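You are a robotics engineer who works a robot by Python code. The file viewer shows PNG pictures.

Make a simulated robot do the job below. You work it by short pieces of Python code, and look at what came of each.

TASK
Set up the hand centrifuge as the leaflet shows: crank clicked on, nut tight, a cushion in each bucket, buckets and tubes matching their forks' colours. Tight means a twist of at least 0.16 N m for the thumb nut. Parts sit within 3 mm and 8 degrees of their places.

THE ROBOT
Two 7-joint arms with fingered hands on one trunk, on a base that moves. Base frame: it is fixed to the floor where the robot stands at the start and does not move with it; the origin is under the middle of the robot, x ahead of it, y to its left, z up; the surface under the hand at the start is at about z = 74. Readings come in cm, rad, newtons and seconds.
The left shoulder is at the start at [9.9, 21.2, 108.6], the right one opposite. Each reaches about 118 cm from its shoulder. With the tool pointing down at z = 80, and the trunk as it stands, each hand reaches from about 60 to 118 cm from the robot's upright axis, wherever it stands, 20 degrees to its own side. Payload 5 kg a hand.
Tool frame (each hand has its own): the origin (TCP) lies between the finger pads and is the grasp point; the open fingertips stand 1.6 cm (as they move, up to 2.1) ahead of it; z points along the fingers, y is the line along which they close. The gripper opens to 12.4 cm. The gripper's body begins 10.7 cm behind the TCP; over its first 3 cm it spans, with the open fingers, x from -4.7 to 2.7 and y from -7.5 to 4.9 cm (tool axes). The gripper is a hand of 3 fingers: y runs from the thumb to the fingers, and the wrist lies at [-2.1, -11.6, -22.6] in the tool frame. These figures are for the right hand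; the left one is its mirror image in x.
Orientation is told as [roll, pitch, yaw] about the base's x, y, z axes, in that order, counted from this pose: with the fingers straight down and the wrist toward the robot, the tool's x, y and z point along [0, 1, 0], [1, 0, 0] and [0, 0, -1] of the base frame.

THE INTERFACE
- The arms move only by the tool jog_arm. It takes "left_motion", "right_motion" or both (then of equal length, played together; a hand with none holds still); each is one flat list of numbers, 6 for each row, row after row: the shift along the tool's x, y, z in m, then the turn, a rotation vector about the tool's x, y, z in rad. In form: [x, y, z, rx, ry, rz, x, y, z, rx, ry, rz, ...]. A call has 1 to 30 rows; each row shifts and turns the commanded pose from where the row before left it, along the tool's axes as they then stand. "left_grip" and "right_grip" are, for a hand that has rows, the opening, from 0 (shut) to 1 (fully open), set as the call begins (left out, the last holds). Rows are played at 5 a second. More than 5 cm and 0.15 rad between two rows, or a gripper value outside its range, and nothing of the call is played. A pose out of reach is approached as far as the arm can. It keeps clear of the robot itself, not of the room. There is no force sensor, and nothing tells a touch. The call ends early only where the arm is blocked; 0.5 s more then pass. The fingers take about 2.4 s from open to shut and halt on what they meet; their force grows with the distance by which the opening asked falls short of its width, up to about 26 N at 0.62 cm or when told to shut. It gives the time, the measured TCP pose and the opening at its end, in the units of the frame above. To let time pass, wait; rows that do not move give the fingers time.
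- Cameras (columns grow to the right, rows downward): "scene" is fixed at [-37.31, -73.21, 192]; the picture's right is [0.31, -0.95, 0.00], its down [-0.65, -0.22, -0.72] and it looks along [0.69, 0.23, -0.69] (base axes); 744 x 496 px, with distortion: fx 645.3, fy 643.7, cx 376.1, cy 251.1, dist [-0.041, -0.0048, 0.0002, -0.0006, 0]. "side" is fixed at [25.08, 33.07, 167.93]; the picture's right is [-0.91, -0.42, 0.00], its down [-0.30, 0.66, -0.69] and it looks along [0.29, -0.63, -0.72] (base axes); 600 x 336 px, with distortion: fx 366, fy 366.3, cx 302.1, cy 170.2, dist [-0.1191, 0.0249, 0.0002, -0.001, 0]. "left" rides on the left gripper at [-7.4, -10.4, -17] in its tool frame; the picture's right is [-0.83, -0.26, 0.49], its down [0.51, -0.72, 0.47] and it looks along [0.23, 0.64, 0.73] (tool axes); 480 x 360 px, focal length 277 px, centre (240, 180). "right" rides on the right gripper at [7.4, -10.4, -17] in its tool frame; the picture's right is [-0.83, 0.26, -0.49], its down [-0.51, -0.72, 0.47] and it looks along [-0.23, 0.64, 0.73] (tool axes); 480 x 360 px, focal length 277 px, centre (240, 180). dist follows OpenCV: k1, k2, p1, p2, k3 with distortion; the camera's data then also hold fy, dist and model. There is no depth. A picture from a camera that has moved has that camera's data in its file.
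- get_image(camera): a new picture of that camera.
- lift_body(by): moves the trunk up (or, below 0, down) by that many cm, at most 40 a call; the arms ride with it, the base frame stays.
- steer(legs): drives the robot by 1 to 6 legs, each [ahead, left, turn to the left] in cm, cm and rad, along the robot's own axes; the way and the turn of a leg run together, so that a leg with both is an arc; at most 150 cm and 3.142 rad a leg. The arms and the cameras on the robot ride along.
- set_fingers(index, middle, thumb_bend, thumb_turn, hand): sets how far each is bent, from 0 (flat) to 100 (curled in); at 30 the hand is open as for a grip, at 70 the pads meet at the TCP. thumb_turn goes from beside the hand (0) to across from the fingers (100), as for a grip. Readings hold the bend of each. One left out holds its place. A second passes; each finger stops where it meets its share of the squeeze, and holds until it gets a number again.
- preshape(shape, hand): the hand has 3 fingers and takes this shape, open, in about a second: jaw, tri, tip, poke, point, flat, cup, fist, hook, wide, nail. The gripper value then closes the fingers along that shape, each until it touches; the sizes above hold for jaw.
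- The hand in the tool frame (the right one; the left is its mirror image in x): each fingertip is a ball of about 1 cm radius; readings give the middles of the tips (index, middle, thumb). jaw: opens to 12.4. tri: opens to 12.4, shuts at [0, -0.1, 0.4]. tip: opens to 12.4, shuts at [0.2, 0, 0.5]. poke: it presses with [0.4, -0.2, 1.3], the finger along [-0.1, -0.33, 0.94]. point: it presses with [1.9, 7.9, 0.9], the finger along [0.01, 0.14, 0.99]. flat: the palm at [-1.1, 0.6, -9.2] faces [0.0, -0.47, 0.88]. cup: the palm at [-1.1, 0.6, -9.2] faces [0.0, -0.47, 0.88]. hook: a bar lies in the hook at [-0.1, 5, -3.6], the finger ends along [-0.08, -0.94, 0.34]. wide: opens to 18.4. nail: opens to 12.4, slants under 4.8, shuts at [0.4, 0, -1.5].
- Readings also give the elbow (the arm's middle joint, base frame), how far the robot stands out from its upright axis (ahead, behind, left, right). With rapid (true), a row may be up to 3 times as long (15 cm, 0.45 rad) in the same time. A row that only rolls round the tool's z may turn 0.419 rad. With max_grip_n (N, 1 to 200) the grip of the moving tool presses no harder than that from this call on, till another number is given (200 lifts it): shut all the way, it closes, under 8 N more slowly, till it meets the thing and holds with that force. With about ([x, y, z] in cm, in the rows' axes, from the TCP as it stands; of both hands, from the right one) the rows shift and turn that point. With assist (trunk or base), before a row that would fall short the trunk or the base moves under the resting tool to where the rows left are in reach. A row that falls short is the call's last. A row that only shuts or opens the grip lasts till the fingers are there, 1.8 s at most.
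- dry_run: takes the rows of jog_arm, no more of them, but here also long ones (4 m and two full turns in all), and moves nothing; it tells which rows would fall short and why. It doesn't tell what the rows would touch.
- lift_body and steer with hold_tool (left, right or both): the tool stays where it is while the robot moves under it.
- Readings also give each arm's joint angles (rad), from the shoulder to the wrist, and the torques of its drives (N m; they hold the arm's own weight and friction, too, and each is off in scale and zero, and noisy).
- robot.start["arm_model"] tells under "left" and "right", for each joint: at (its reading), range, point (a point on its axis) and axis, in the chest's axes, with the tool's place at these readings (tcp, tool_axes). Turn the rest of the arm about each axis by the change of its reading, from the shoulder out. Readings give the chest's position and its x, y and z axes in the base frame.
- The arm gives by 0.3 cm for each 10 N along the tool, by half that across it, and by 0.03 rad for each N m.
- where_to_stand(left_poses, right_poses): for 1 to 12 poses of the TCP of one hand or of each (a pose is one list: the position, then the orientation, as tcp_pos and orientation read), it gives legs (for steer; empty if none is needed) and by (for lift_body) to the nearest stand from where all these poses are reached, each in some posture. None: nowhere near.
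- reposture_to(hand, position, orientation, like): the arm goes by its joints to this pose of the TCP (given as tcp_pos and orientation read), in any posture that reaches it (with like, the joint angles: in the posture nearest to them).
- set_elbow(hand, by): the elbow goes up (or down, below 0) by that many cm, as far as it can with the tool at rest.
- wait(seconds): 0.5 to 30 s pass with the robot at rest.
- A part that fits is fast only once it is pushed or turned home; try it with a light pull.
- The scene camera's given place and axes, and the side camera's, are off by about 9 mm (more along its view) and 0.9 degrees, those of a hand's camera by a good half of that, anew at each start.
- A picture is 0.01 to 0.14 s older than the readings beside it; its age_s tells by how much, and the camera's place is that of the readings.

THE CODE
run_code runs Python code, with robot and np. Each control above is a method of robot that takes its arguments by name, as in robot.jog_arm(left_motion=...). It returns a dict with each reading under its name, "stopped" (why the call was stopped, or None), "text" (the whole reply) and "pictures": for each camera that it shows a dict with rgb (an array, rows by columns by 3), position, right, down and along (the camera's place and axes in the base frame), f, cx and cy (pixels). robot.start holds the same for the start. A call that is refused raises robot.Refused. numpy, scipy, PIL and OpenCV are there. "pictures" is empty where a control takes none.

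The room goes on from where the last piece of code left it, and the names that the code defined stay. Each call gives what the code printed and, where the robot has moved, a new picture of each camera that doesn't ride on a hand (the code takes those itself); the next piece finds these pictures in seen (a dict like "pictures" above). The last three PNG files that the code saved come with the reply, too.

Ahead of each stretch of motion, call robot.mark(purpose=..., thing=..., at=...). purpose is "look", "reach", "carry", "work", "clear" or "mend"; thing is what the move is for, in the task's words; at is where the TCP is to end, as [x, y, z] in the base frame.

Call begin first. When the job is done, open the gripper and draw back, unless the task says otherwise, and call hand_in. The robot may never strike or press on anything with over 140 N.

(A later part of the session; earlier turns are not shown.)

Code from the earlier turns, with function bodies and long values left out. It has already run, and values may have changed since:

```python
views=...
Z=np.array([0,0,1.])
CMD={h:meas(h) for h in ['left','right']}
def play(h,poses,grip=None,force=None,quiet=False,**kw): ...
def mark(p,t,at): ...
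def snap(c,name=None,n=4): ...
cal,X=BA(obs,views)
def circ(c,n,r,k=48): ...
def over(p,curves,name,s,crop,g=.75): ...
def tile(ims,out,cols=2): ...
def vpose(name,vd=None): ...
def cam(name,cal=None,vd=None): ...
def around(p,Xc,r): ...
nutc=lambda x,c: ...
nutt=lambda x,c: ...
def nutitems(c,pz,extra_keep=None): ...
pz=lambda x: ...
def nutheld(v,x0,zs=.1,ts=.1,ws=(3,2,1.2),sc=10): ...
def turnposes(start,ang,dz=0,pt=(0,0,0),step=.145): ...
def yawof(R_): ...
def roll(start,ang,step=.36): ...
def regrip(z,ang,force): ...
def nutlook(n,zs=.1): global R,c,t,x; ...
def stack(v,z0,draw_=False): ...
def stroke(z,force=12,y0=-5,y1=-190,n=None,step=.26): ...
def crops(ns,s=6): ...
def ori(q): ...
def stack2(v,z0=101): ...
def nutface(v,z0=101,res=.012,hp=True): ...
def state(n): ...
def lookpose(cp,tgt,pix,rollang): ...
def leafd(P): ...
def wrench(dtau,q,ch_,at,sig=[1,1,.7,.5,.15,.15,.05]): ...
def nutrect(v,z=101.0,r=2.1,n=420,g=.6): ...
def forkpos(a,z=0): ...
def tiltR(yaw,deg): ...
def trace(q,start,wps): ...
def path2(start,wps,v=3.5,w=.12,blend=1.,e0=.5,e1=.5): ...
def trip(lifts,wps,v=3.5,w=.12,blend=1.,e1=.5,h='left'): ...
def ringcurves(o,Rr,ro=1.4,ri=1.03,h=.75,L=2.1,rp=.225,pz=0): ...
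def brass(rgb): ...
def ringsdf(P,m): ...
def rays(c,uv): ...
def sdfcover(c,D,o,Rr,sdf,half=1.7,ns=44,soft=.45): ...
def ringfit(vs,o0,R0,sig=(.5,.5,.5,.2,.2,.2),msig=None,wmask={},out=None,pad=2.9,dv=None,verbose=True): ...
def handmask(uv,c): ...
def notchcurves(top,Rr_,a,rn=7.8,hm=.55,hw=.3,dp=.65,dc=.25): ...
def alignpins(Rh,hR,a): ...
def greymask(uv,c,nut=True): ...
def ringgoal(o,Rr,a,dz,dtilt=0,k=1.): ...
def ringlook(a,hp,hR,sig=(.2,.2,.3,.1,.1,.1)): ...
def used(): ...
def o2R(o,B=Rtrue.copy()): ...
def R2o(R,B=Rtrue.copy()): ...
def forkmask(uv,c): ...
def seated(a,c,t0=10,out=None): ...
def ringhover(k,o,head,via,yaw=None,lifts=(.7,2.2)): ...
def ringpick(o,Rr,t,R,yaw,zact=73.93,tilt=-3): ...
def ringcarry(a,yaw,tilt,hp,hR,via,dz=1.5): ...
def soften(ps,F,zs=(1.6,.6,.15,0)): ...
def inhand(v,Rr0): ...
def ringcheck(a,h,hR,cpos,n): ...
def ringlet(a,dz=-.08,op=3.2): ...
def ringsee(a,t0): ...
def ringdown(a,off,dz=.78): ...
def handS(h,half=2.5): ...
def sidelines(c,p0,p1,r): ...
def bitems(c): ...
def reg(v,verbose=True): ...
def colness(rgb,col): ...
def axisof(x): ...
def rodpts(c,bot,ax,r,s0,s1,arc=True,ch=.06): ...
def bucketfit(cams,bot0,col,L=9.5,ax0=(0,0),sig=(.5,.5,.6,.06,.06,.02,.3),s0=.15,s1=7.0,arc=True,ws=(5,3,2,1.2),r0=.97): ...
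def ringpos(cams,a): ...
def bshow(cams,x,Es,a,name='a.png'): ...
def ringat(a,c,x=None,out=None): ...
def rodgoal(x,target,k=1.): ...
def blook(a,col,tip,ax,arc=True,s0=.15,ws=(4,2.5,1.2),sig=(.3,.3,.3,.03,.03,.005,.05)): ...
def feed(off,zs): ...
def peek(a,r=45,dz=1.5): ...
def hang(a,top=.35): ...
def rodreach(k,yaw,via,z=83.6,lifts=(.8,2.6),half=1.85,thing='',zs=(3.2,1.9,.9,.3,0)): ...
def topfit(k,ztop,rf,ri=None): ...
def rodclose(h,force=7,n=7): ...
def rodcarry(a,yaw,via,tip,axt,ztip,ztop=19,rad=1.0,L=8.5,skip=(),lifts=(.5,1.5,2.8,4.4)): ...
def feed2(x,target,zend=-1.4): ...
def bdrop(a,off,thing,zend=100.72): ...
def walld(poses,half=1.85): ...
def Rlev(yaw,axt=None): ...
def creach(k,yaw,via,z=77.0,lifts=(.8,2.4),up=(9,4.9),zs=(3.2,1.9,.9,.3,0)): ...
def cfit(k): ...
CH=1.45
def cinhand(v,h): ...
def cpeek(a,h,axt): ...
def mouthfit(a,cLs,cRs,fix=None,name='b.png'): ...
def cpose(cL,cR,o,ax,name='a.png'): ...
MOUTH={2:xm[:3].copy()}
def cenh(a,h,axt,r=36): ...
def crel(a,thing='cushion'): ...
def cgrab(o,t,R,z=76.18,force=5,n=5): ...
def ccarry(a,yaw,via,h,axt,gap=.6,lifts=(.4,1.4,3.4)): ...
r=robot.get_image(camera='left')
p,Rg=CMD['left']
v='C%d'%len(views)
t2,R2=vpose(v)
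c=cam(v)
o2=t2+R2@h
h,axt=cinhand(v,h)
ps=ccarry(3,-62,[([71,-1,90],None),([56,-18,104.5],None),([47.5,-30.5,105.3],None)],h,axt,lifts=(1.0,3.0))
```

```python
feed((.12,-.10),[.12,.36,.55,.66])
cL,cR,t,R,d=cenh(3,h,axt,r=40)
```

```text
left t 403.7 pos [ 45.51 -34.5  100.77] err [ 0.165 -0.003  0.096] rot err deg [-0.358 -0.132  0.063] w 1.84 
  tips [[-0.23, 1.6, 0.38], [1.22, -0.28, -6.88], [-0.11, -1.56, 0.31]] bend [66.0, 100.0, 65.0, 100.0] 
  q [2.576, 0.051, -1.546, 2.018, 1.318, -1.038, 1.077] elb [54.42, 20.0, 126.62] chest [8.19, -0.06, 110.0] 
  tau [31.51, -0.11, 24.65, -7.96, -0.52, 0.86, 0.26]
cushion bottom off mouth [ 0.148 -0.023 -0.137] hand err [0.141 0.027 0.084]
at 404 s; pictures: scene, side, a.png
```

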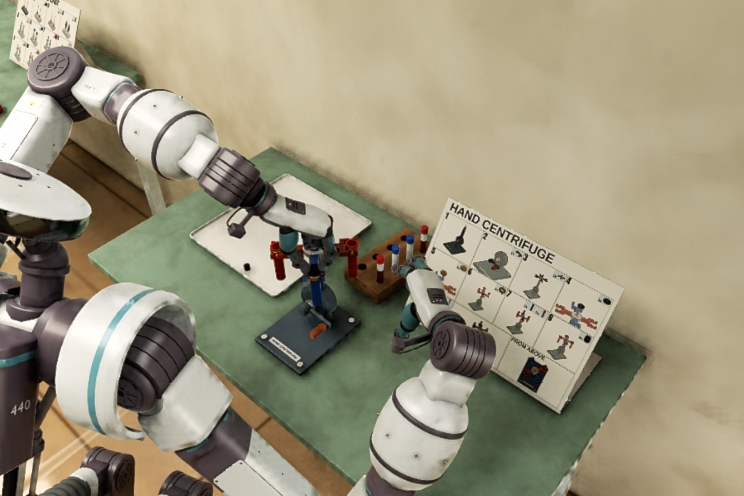

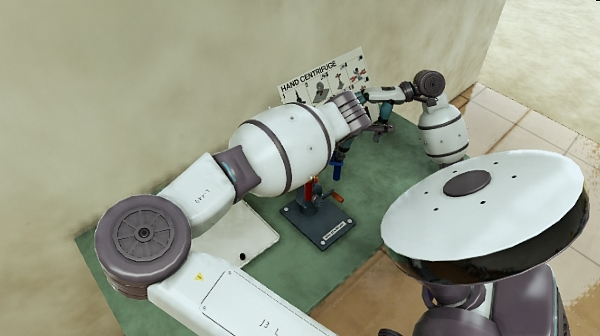

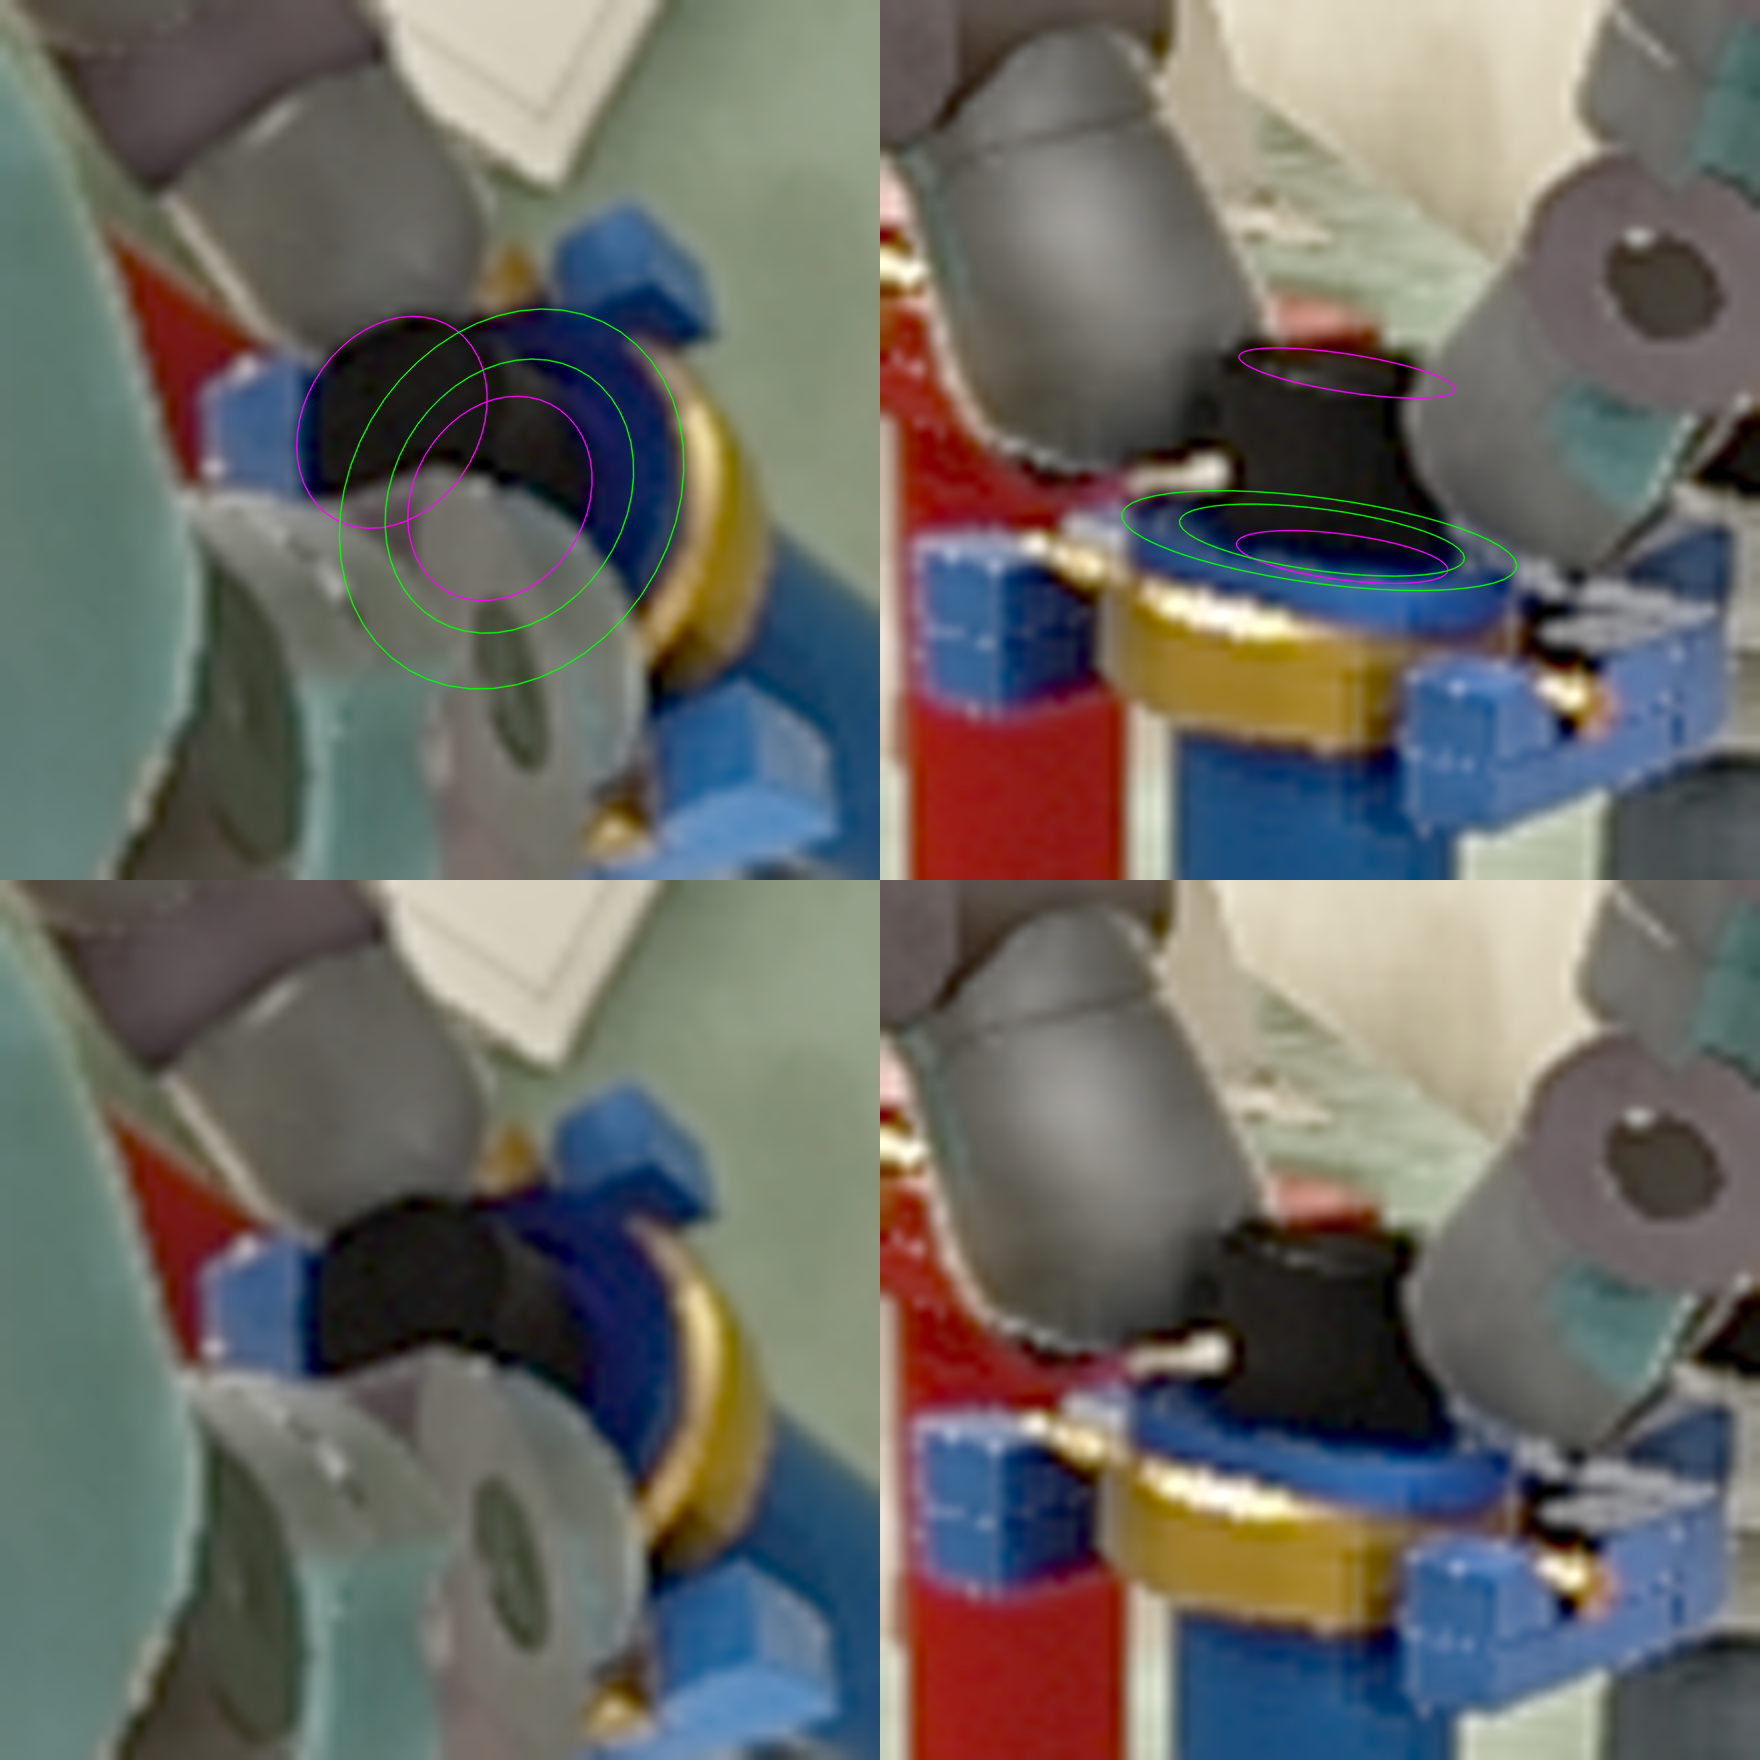

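```python
cL,cR,t,R=crel(3)
```

```text
left t 405.7 pos [ 45.5  -34.52 100.78] err [ 0.155 -0.023  0.106] rot err deg [-0.358 -0.132  0.063] w 3.23 
  tips [[-0.17, 2.65, 0.6], [1.3, -0.23, -5.86], [-0.06, -2.75, 0.39]] bend [58.0, 93.0, 59.0, 100.0] 
  q [2.576, 0.049, -1.546, 2.016, 1.318, -1.038, 1.075] elb [54.42, 20.0, 126.62] chest [8.19, -0.05, 110.0] 
  tau [31.15, 0.31, 23.4, -7.61, -0.55, 0.5, 0.22]
B211 rotor [ 52.359 -31.658  98.91 ] tilt deg [-0.143 -0.004] yaw -68.93253137042377 sd [0.049 0.018 0.056] [0.111 0.134 0.109] n [np.int64(26)] rest [-0.52] res 0.1733749844555461
RB211 rotor [ 52.229 -31.81   98.76 ] tilt deg [0.201 0.001] yaw -68.6494315393856 sd [0.098 0.097 0.034] [0.039 0.04  0.029] n [np.int64(41)] rest [-0.17] res 0.26594077769032776
at 406 s; pictures: scene, side, a.png
```

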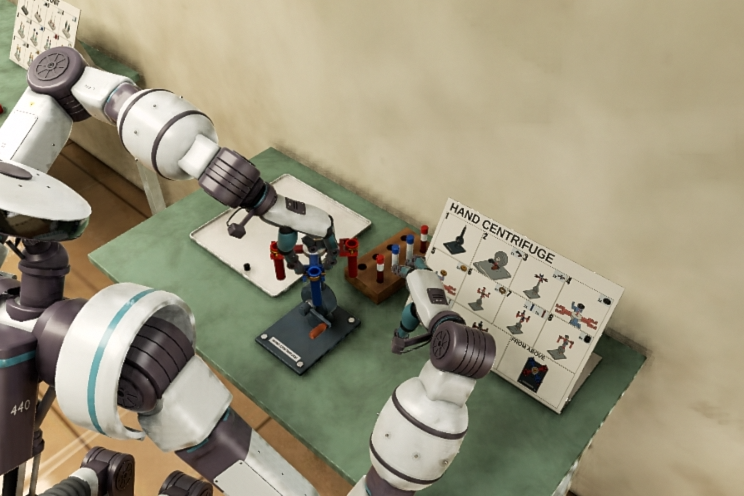

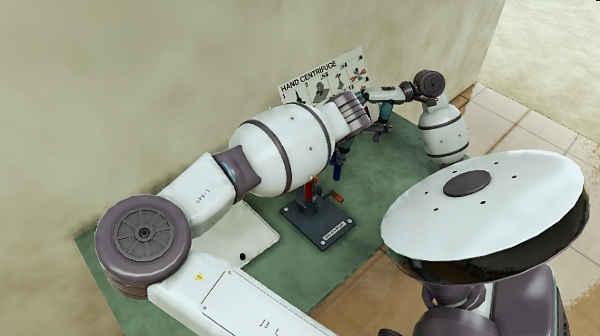

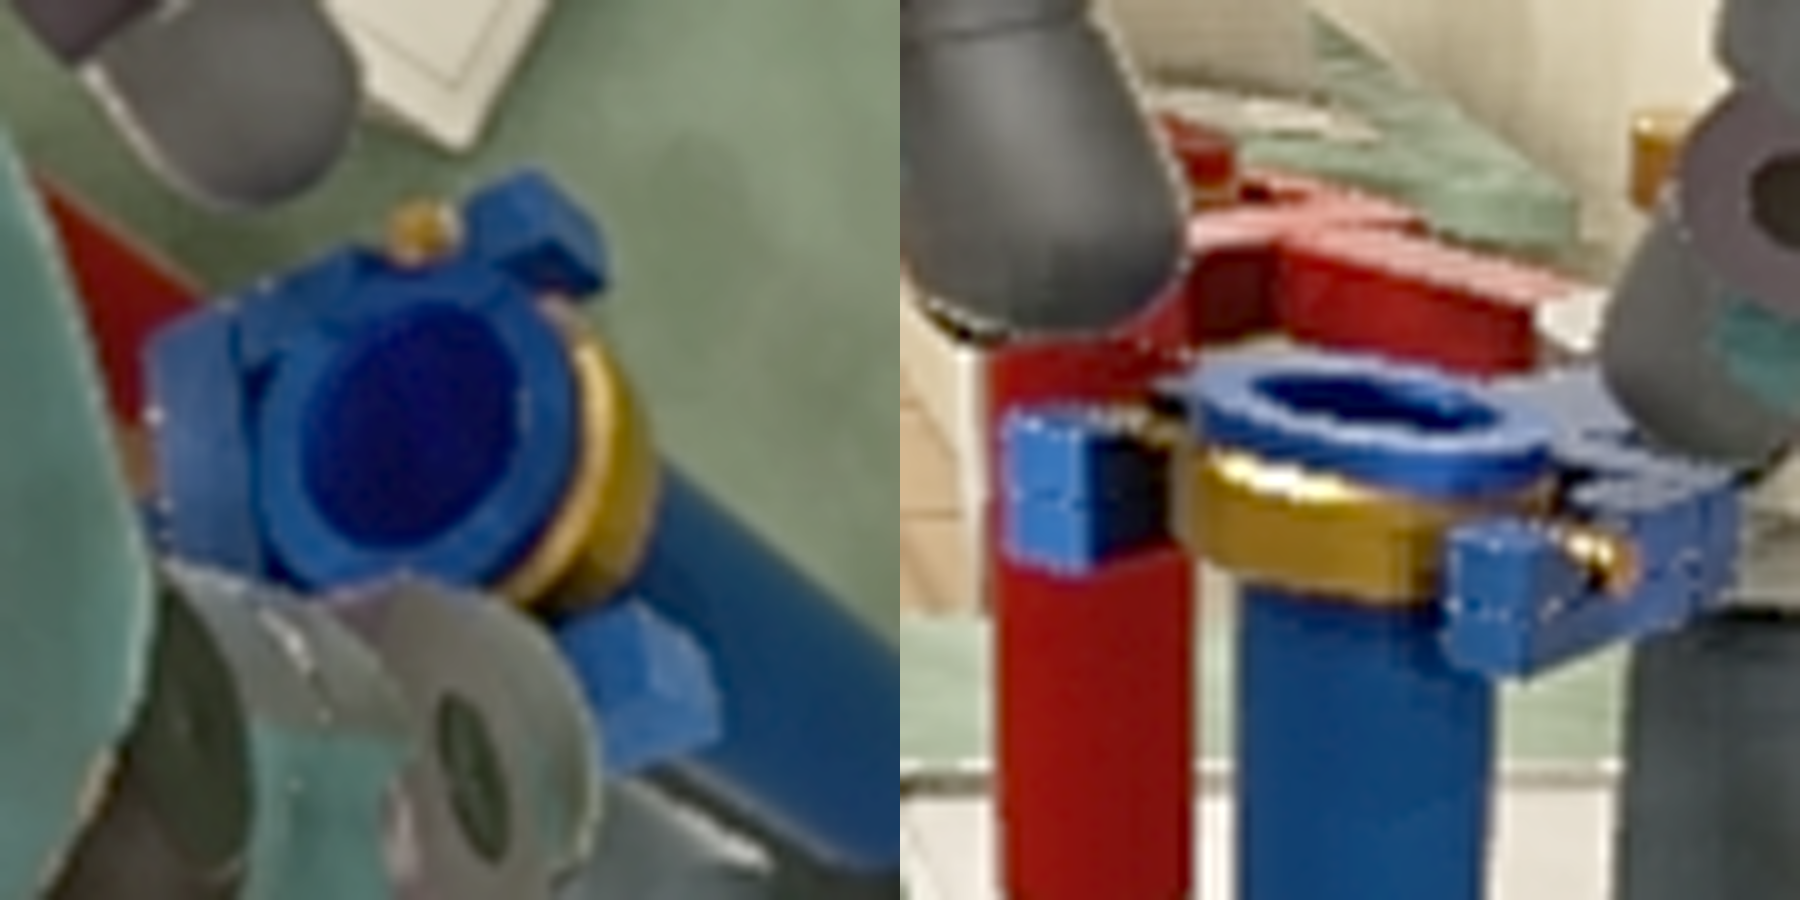

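```python
c=cam('L21');yaw=-106
Rg=Rlev(yaw);pg=X['cushA']*[1,1,0]+Z*76.25
cv=[circ((pg+Rg@[0,s*2.85,0])*[1,1,0]+Z*74.9,Z,.9) for s in(1,-1)]+[circ(X['cushA']*[1,1,0]+Z*74.57,Z,.77)]
over(c,cv,'a.png',6,around(c,X['cushA'],90),g=.8);
```

```text
at 406 s; pictures: a.png
```

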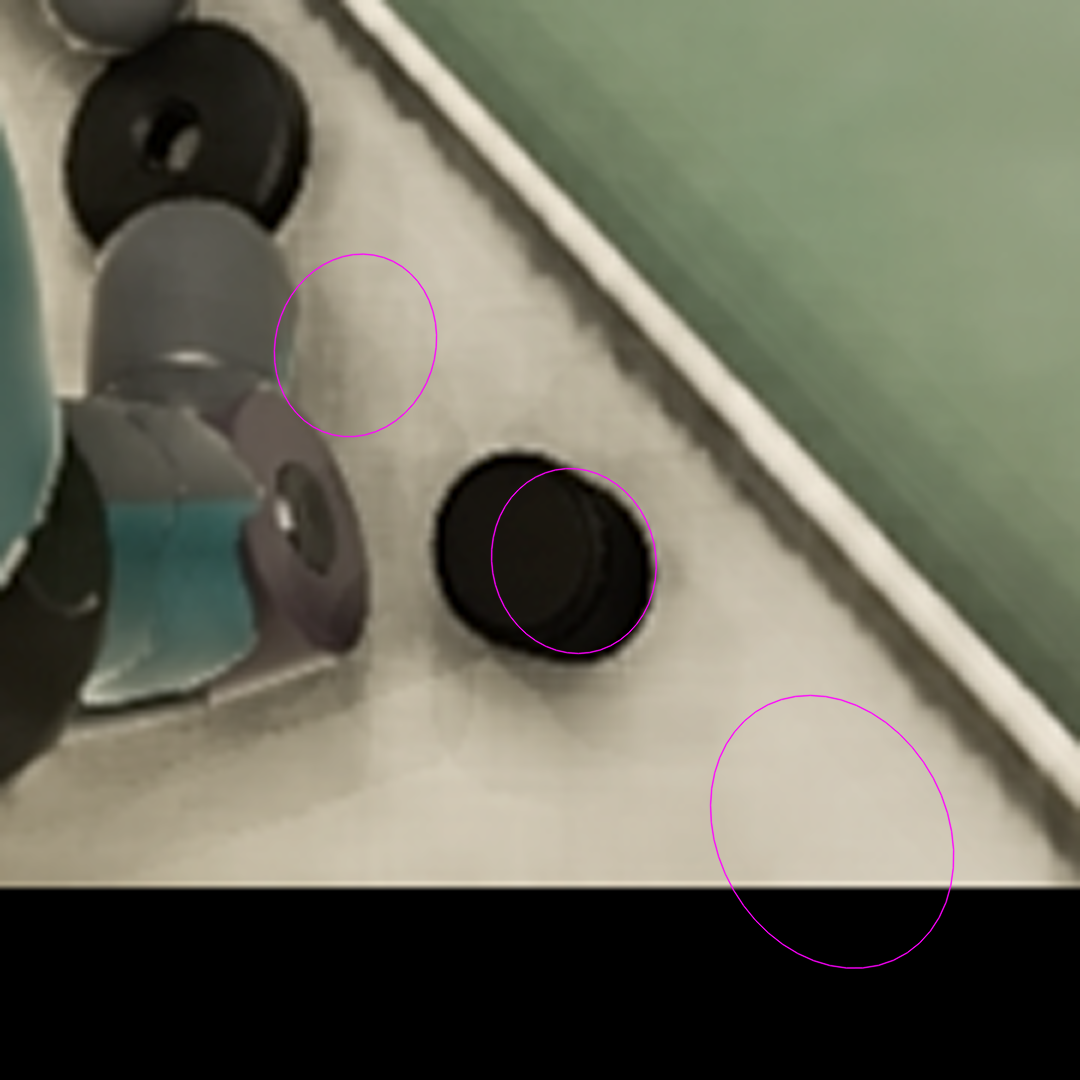

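```python
R0=CMD['left'][1]
ps=creach('cushA',-106,[(np.array([47.5,-29,105.]),Rlev(-68)),(np.array([53,-19.5,105.]),Rlev(-84)),(np.array([61,-9.5,96.]),Rlev(-102))])
if ps:
    mark('reach','cushion',ps[-1][0]);play('left',ps,grip=3.5/12.4,force=200);o,t,R=cfit('cushA')
    if np.linalg.norm((o-X['cushA'])[:2])<.4:
        g=cgrab(o,t,R,z=76.27,n=6)
        if g: h,axt=g
```

```text
20 [((1.0, 17), 'table'), ((2.7, 1), 'nut'), ((3.4, 1), 'stud'), ((3.5, 0), 'bk3')] wall 33.6
left t 410.0 pos [62.73 -7.95 76.71] err [-0.086 -0.06  -0.29 ] rot err deg [-0.268  0.029  0.177] w 3.23 
  tips [[-0.17, 2.65, 0.6], [1.22, -0.48, -5.73], [-0.06, -2.75, 0.39]] bend [58.0, 93.0, 59.0, 100.0] 
  q [1.974, 0.579, -1.499, 1.831, 1.819, -1.009, -0.733] elb [50.74, 44.21, 99.66] chest [8.25, -0.11, 109.96] 
  tau [36.25, -4.73, 25.68, 2.34, 1.13, 0.91, -0.03]
cushA top [62.814 -7.676 76.02 ] r 0.775 in tool [-0.101 -0.32   0.775] hand err [ 0.018 -0.081 -0.189] [40]
before closing: z 76.22 off [ 0.01 -0.06 -0.  ]
left t 412.8 pos [62.85 -7.88 76.2 ] err [-0.046 -0.144 -0.07 ] rot err deg [-0.268  0.029  0.177] w 1.28 
  tips [[-0.34, 1.45, 0.46], [1.31, -0.42, -6.88], [-0.05, -1.74, 0.21]] bend [66.0, 100.0, 66.0, 100.0] 
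  q [1.963, 0.581, -1.501, 1.827, 1.812, -1.005, -0.742] elb [50.71, 44.27, 99.3] chest [8.25, -0.11, 109.96] 
  tau [36.43, -4.51, 26.17, 0.94, 1.13, 0.54, 0.06]
top in tool [-0.105 -0.124  0.196] z 76.22203466413671
top in tool [-0.096 -0.036  0.193] 40
at 413 s; pictures: scene, side, a.png, b.png
```

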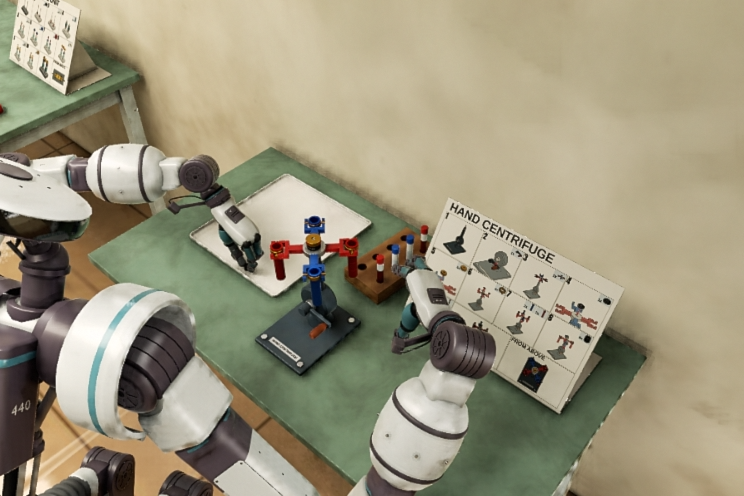

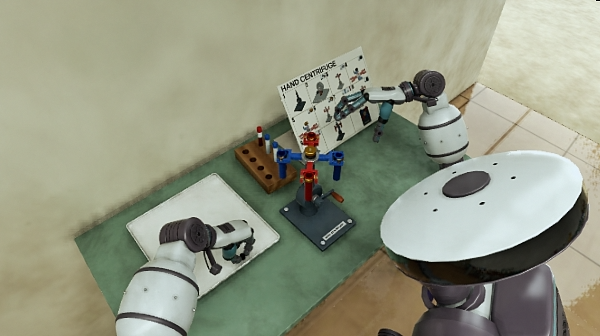

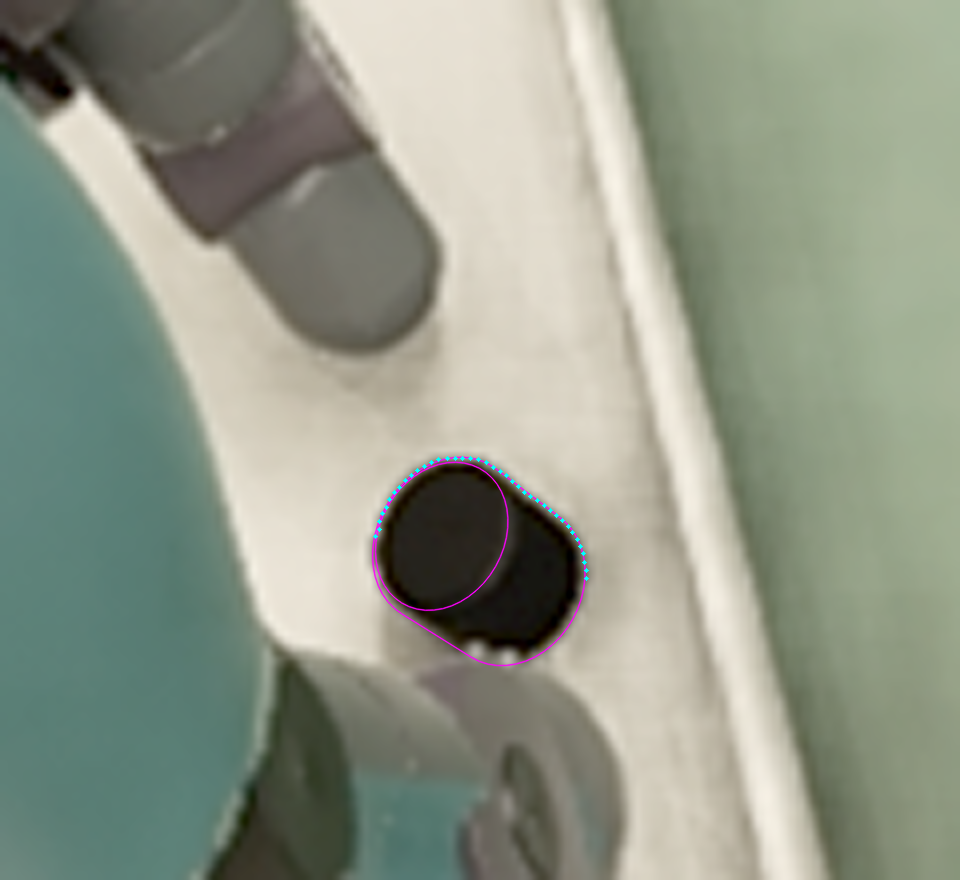

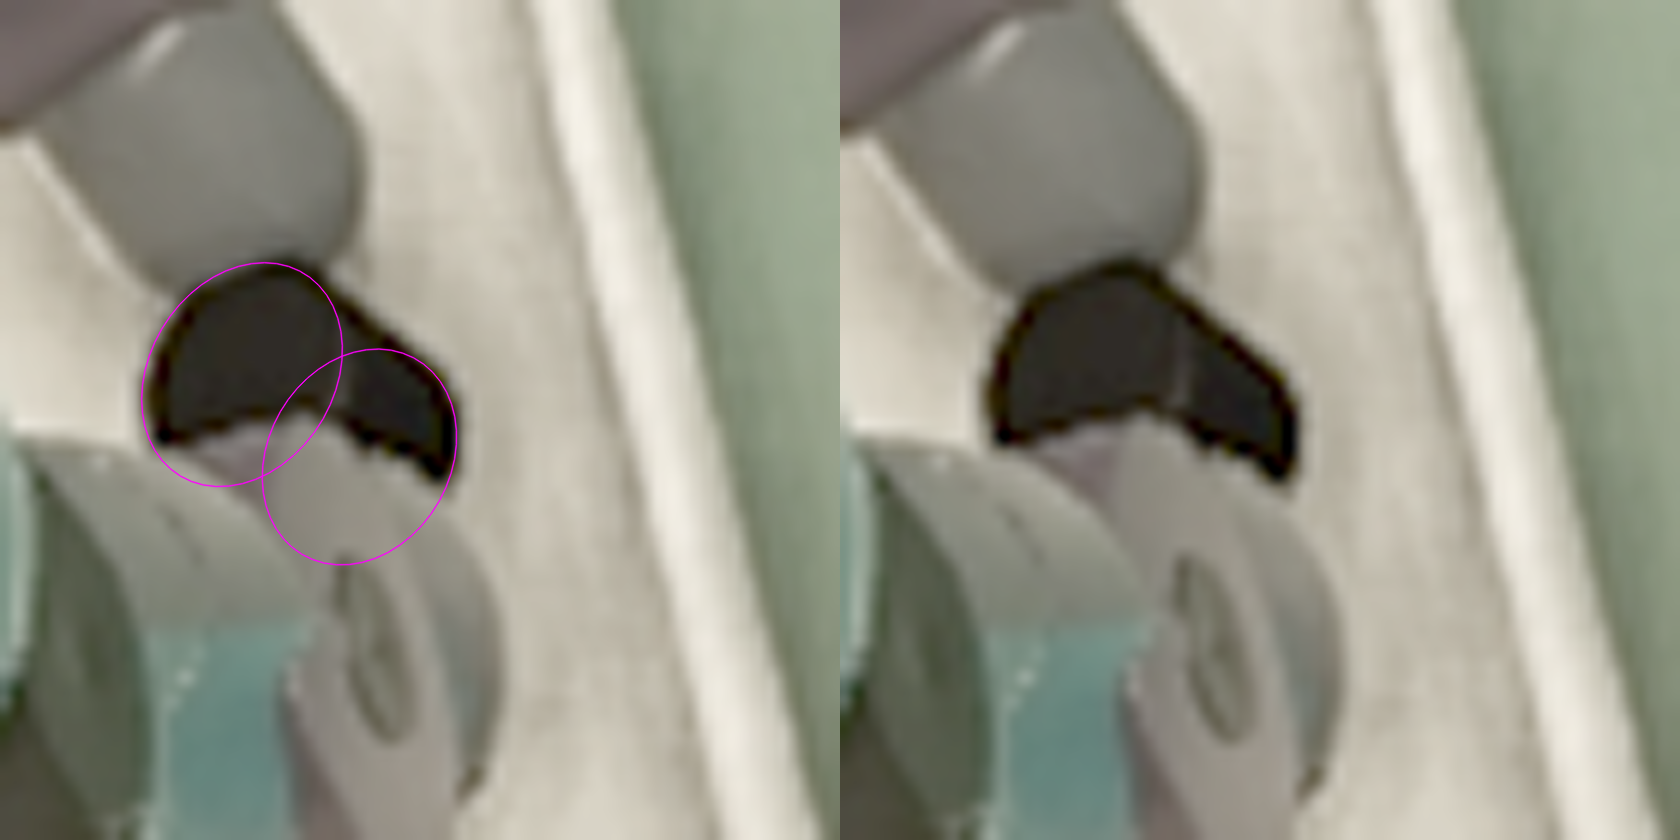

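```python
ps=ccarry(0,-102,[([62.5,-9.5,91],-105),([60.5,-20,104.5],None),([57,-34,105.5],None)],h,axt)
if ps:
    mark('carry','cushion',ps[-1][0]-Z*.75);play('left',ps);cL,cR,t,R,d=cenh(0,h,axt,r=38)
    over(cL,[],'b.png',3,(0,0,480,360),g=.6)
```

```text
20 [((3.2, 12), ('held', 'bk0')), ((3.3, 12), ('hand', 'bk0')), ((3.4, 12), ('hand', 'nut')), ((3.6, 12), ('held', 'arm0'))]
left t 417.2 pos [ 55.46 -39.03 101.51] err [0.072 0.036 0.075] rot err deg [-0.46  -0.053 -0.091] w 1.19 
  tips [[-0.34, 1.45, 0.46], [1.31, -0.42, -6.88], [-0.02, -1.67, 0.41]] bend [66.0, 100.0, 66.0, 100.0] 
  q [2.353, -0.019, -1.426, 1.539, 1.868, -1.026, -0.236] elb [56.98, 16.57, 116.32] chest [8.28, -0.01, 109.86] 
  tau [36.52, -2.66, 26.01, -2.85, 0.68, 1.09, 0.18]
cushion bottom off mouth [ 0.132 -0.105  0.53 ] hand err [0.045 0.046 0.083]
at 417 s; pictures: scene, side, a.png, b.png
```

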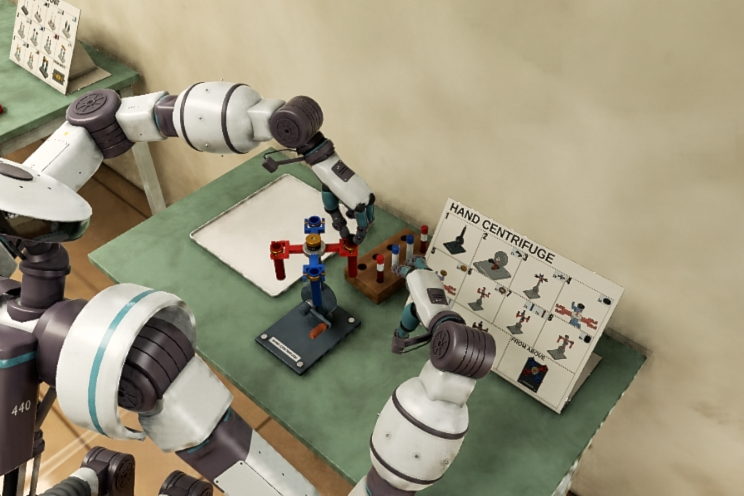

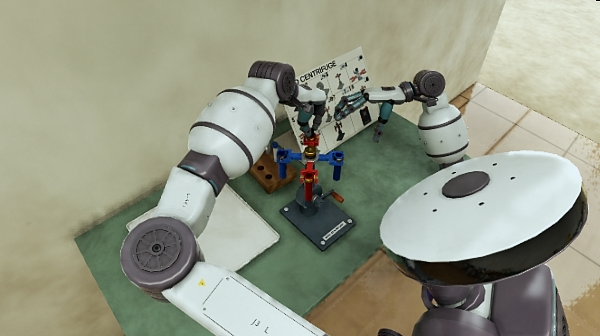

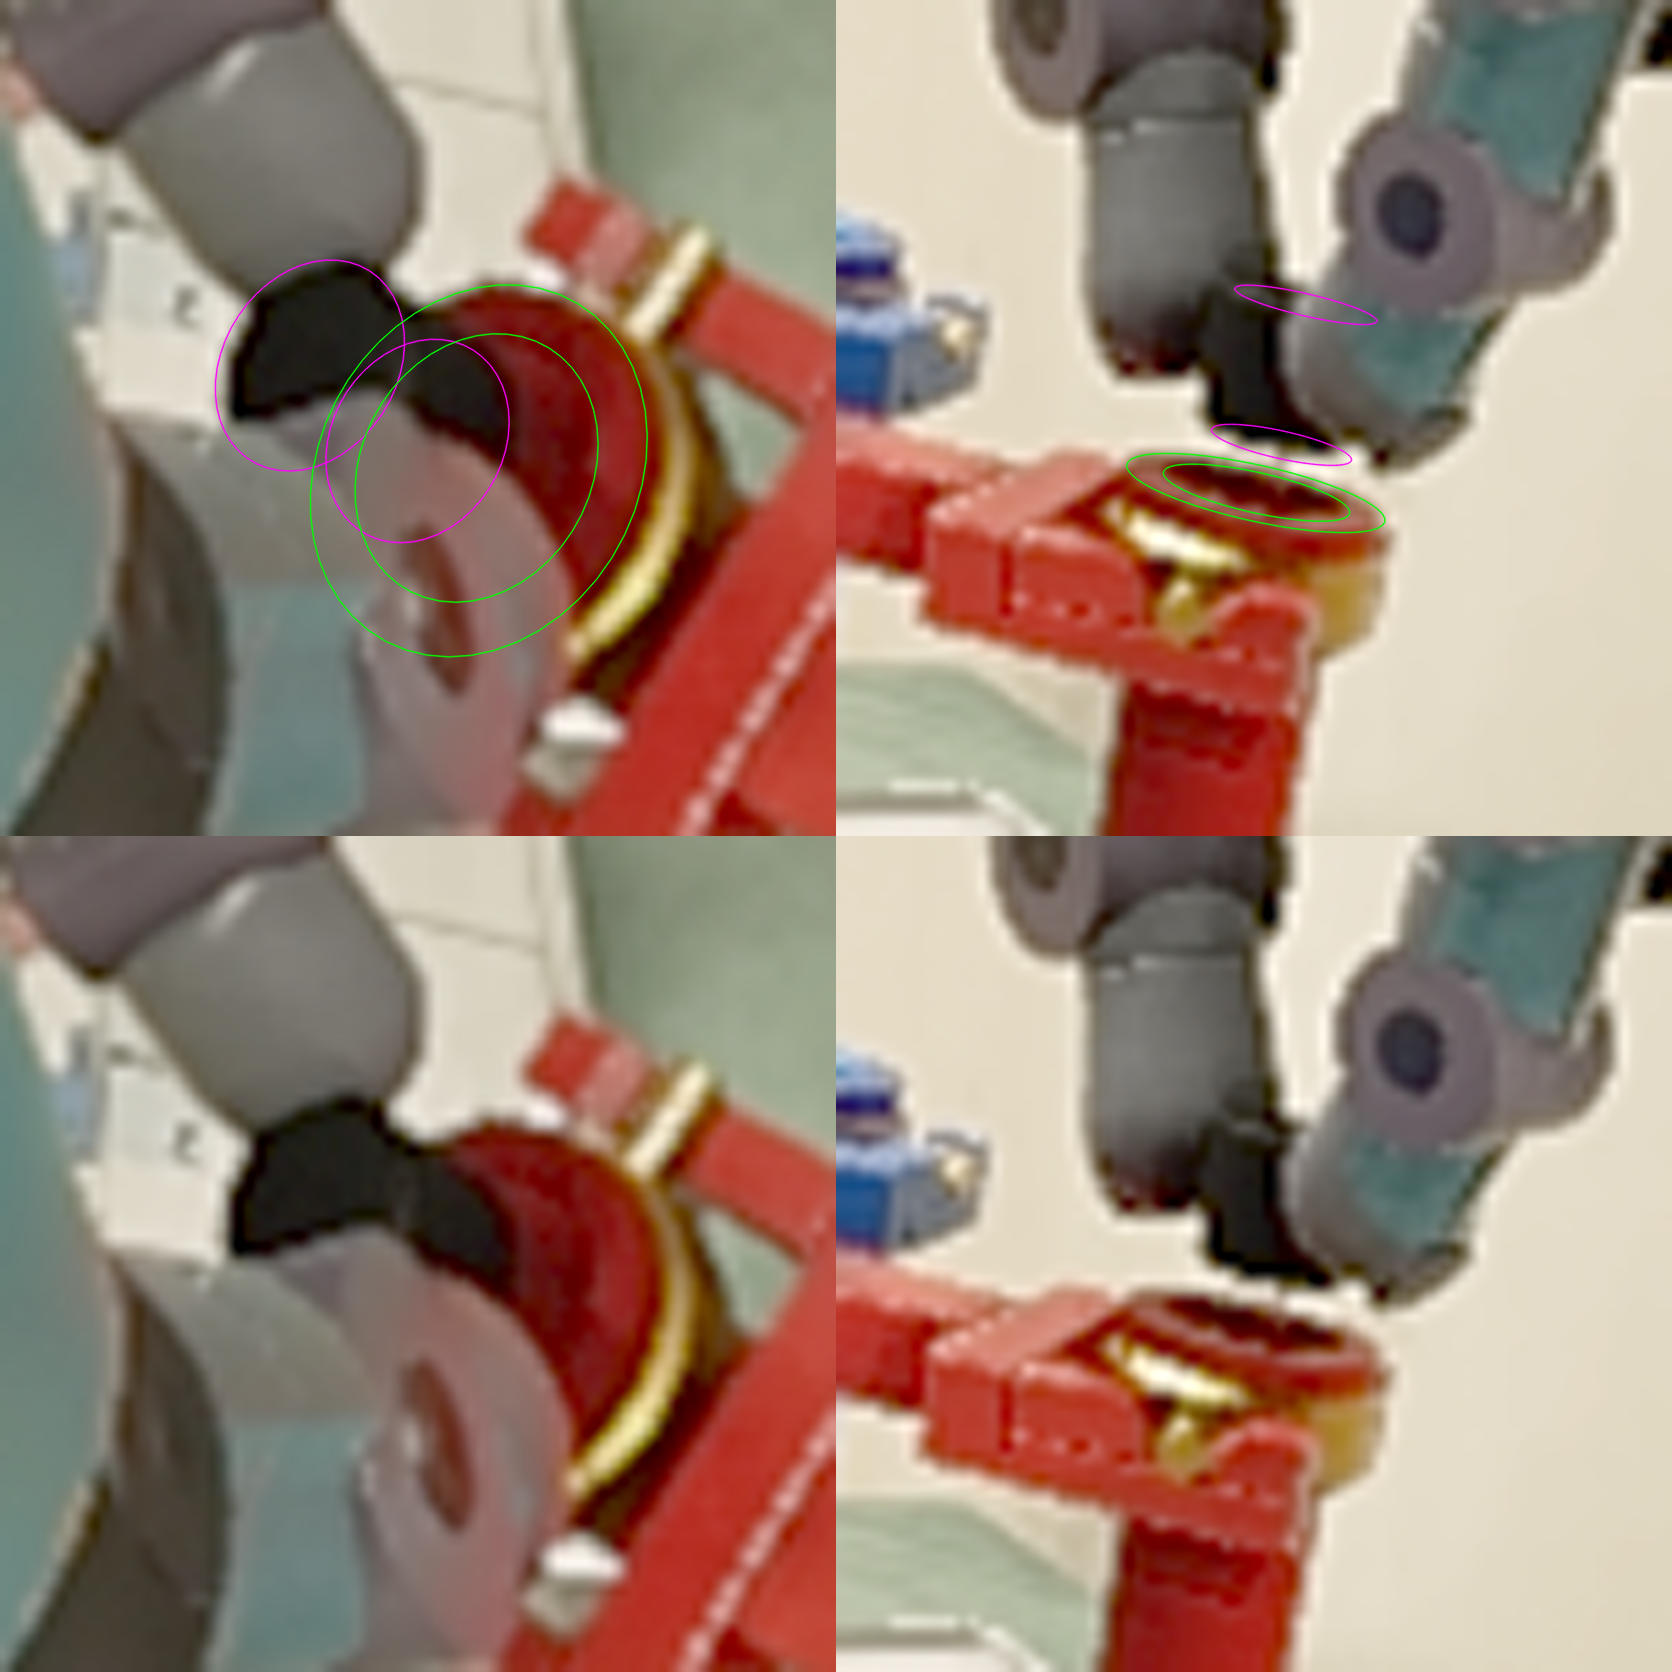

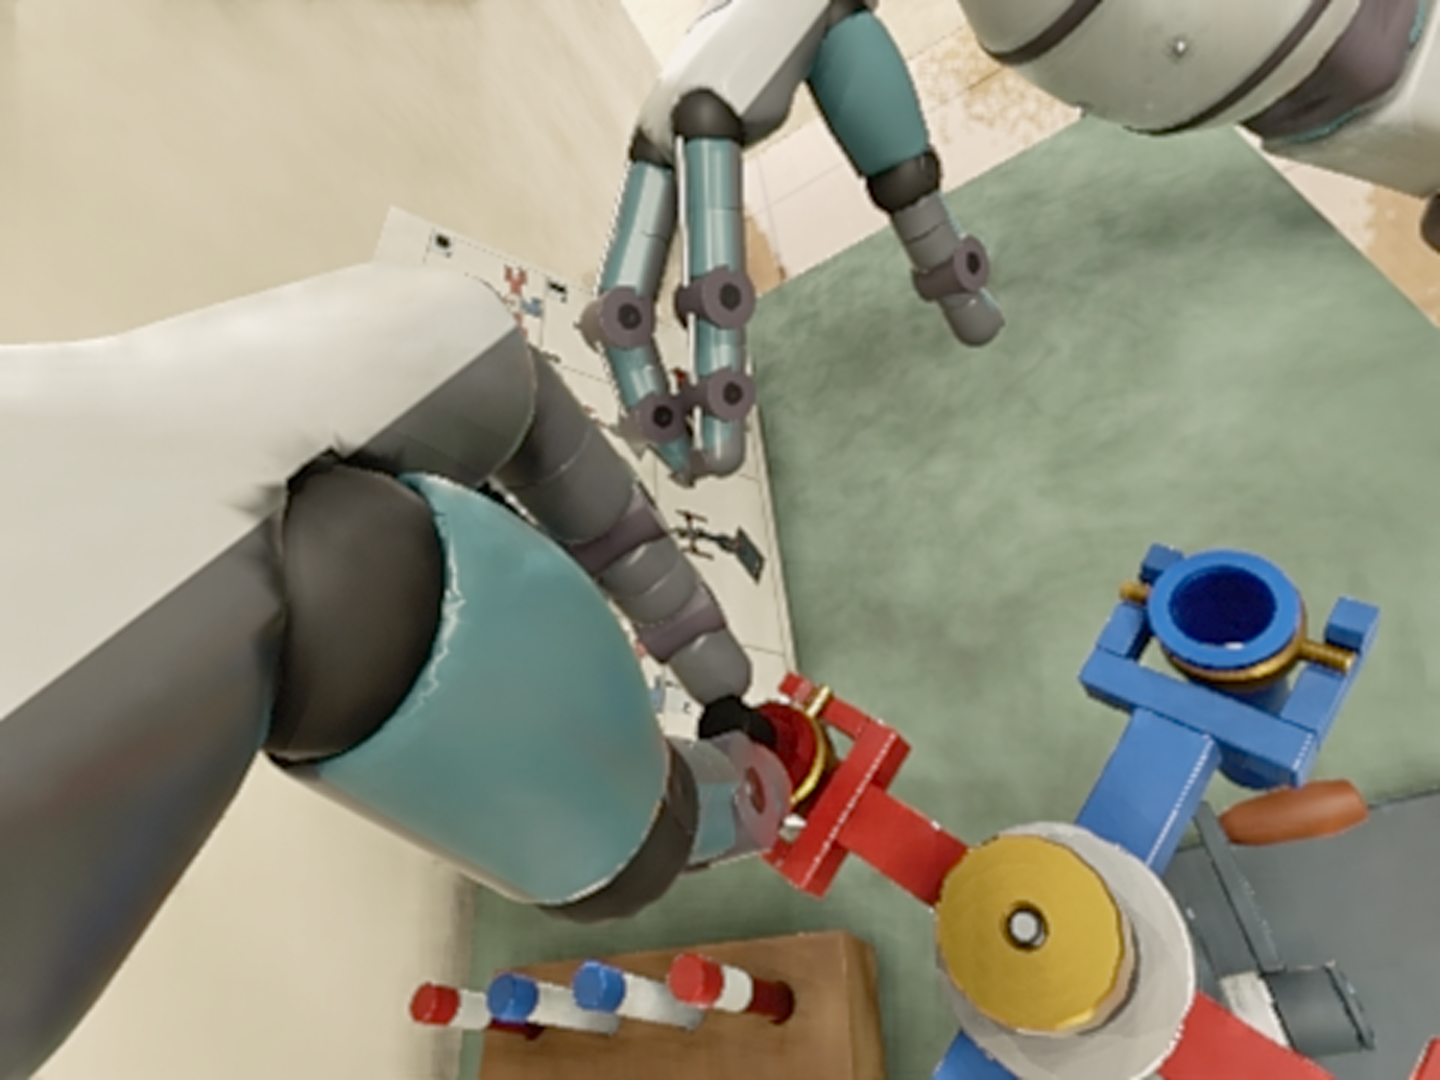

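```python
feed((.09,-.02),[.12,.38,.58,.70])
cL,cR,t,R,d=cenh(0,h,axt,r=38)
```

```text
left t 418.2 pos [ 55.52 -39.05 100.78] err [ 0.222 -0.004  0.045] rot err deg [-0.46  -0.053 -0.091] w 1.09 
  tips [[-0.26, 1.65, 0.57], [1.31, -0.42, -6.88], [-0.07, -1.58, 0.34]] bend [64.0, 100.0, 66.0, 100.0] 
  q [2.344, -0.016, -1.431, 1.548, 1.857, -1.019, -0.232] elb [57.15, 16.74, 115.65] chest [8.27, -0.0, 109.86] 
  tau [37.65, -1.9, 26.64, -3.95, 0.6, 1.49, 0.33]
cushion bottom off mouth [ 0.031 -0.064 -0.207] hand err [0.194 0.045 0.025]
at 418 s; pictures: scene, side, a.png
```

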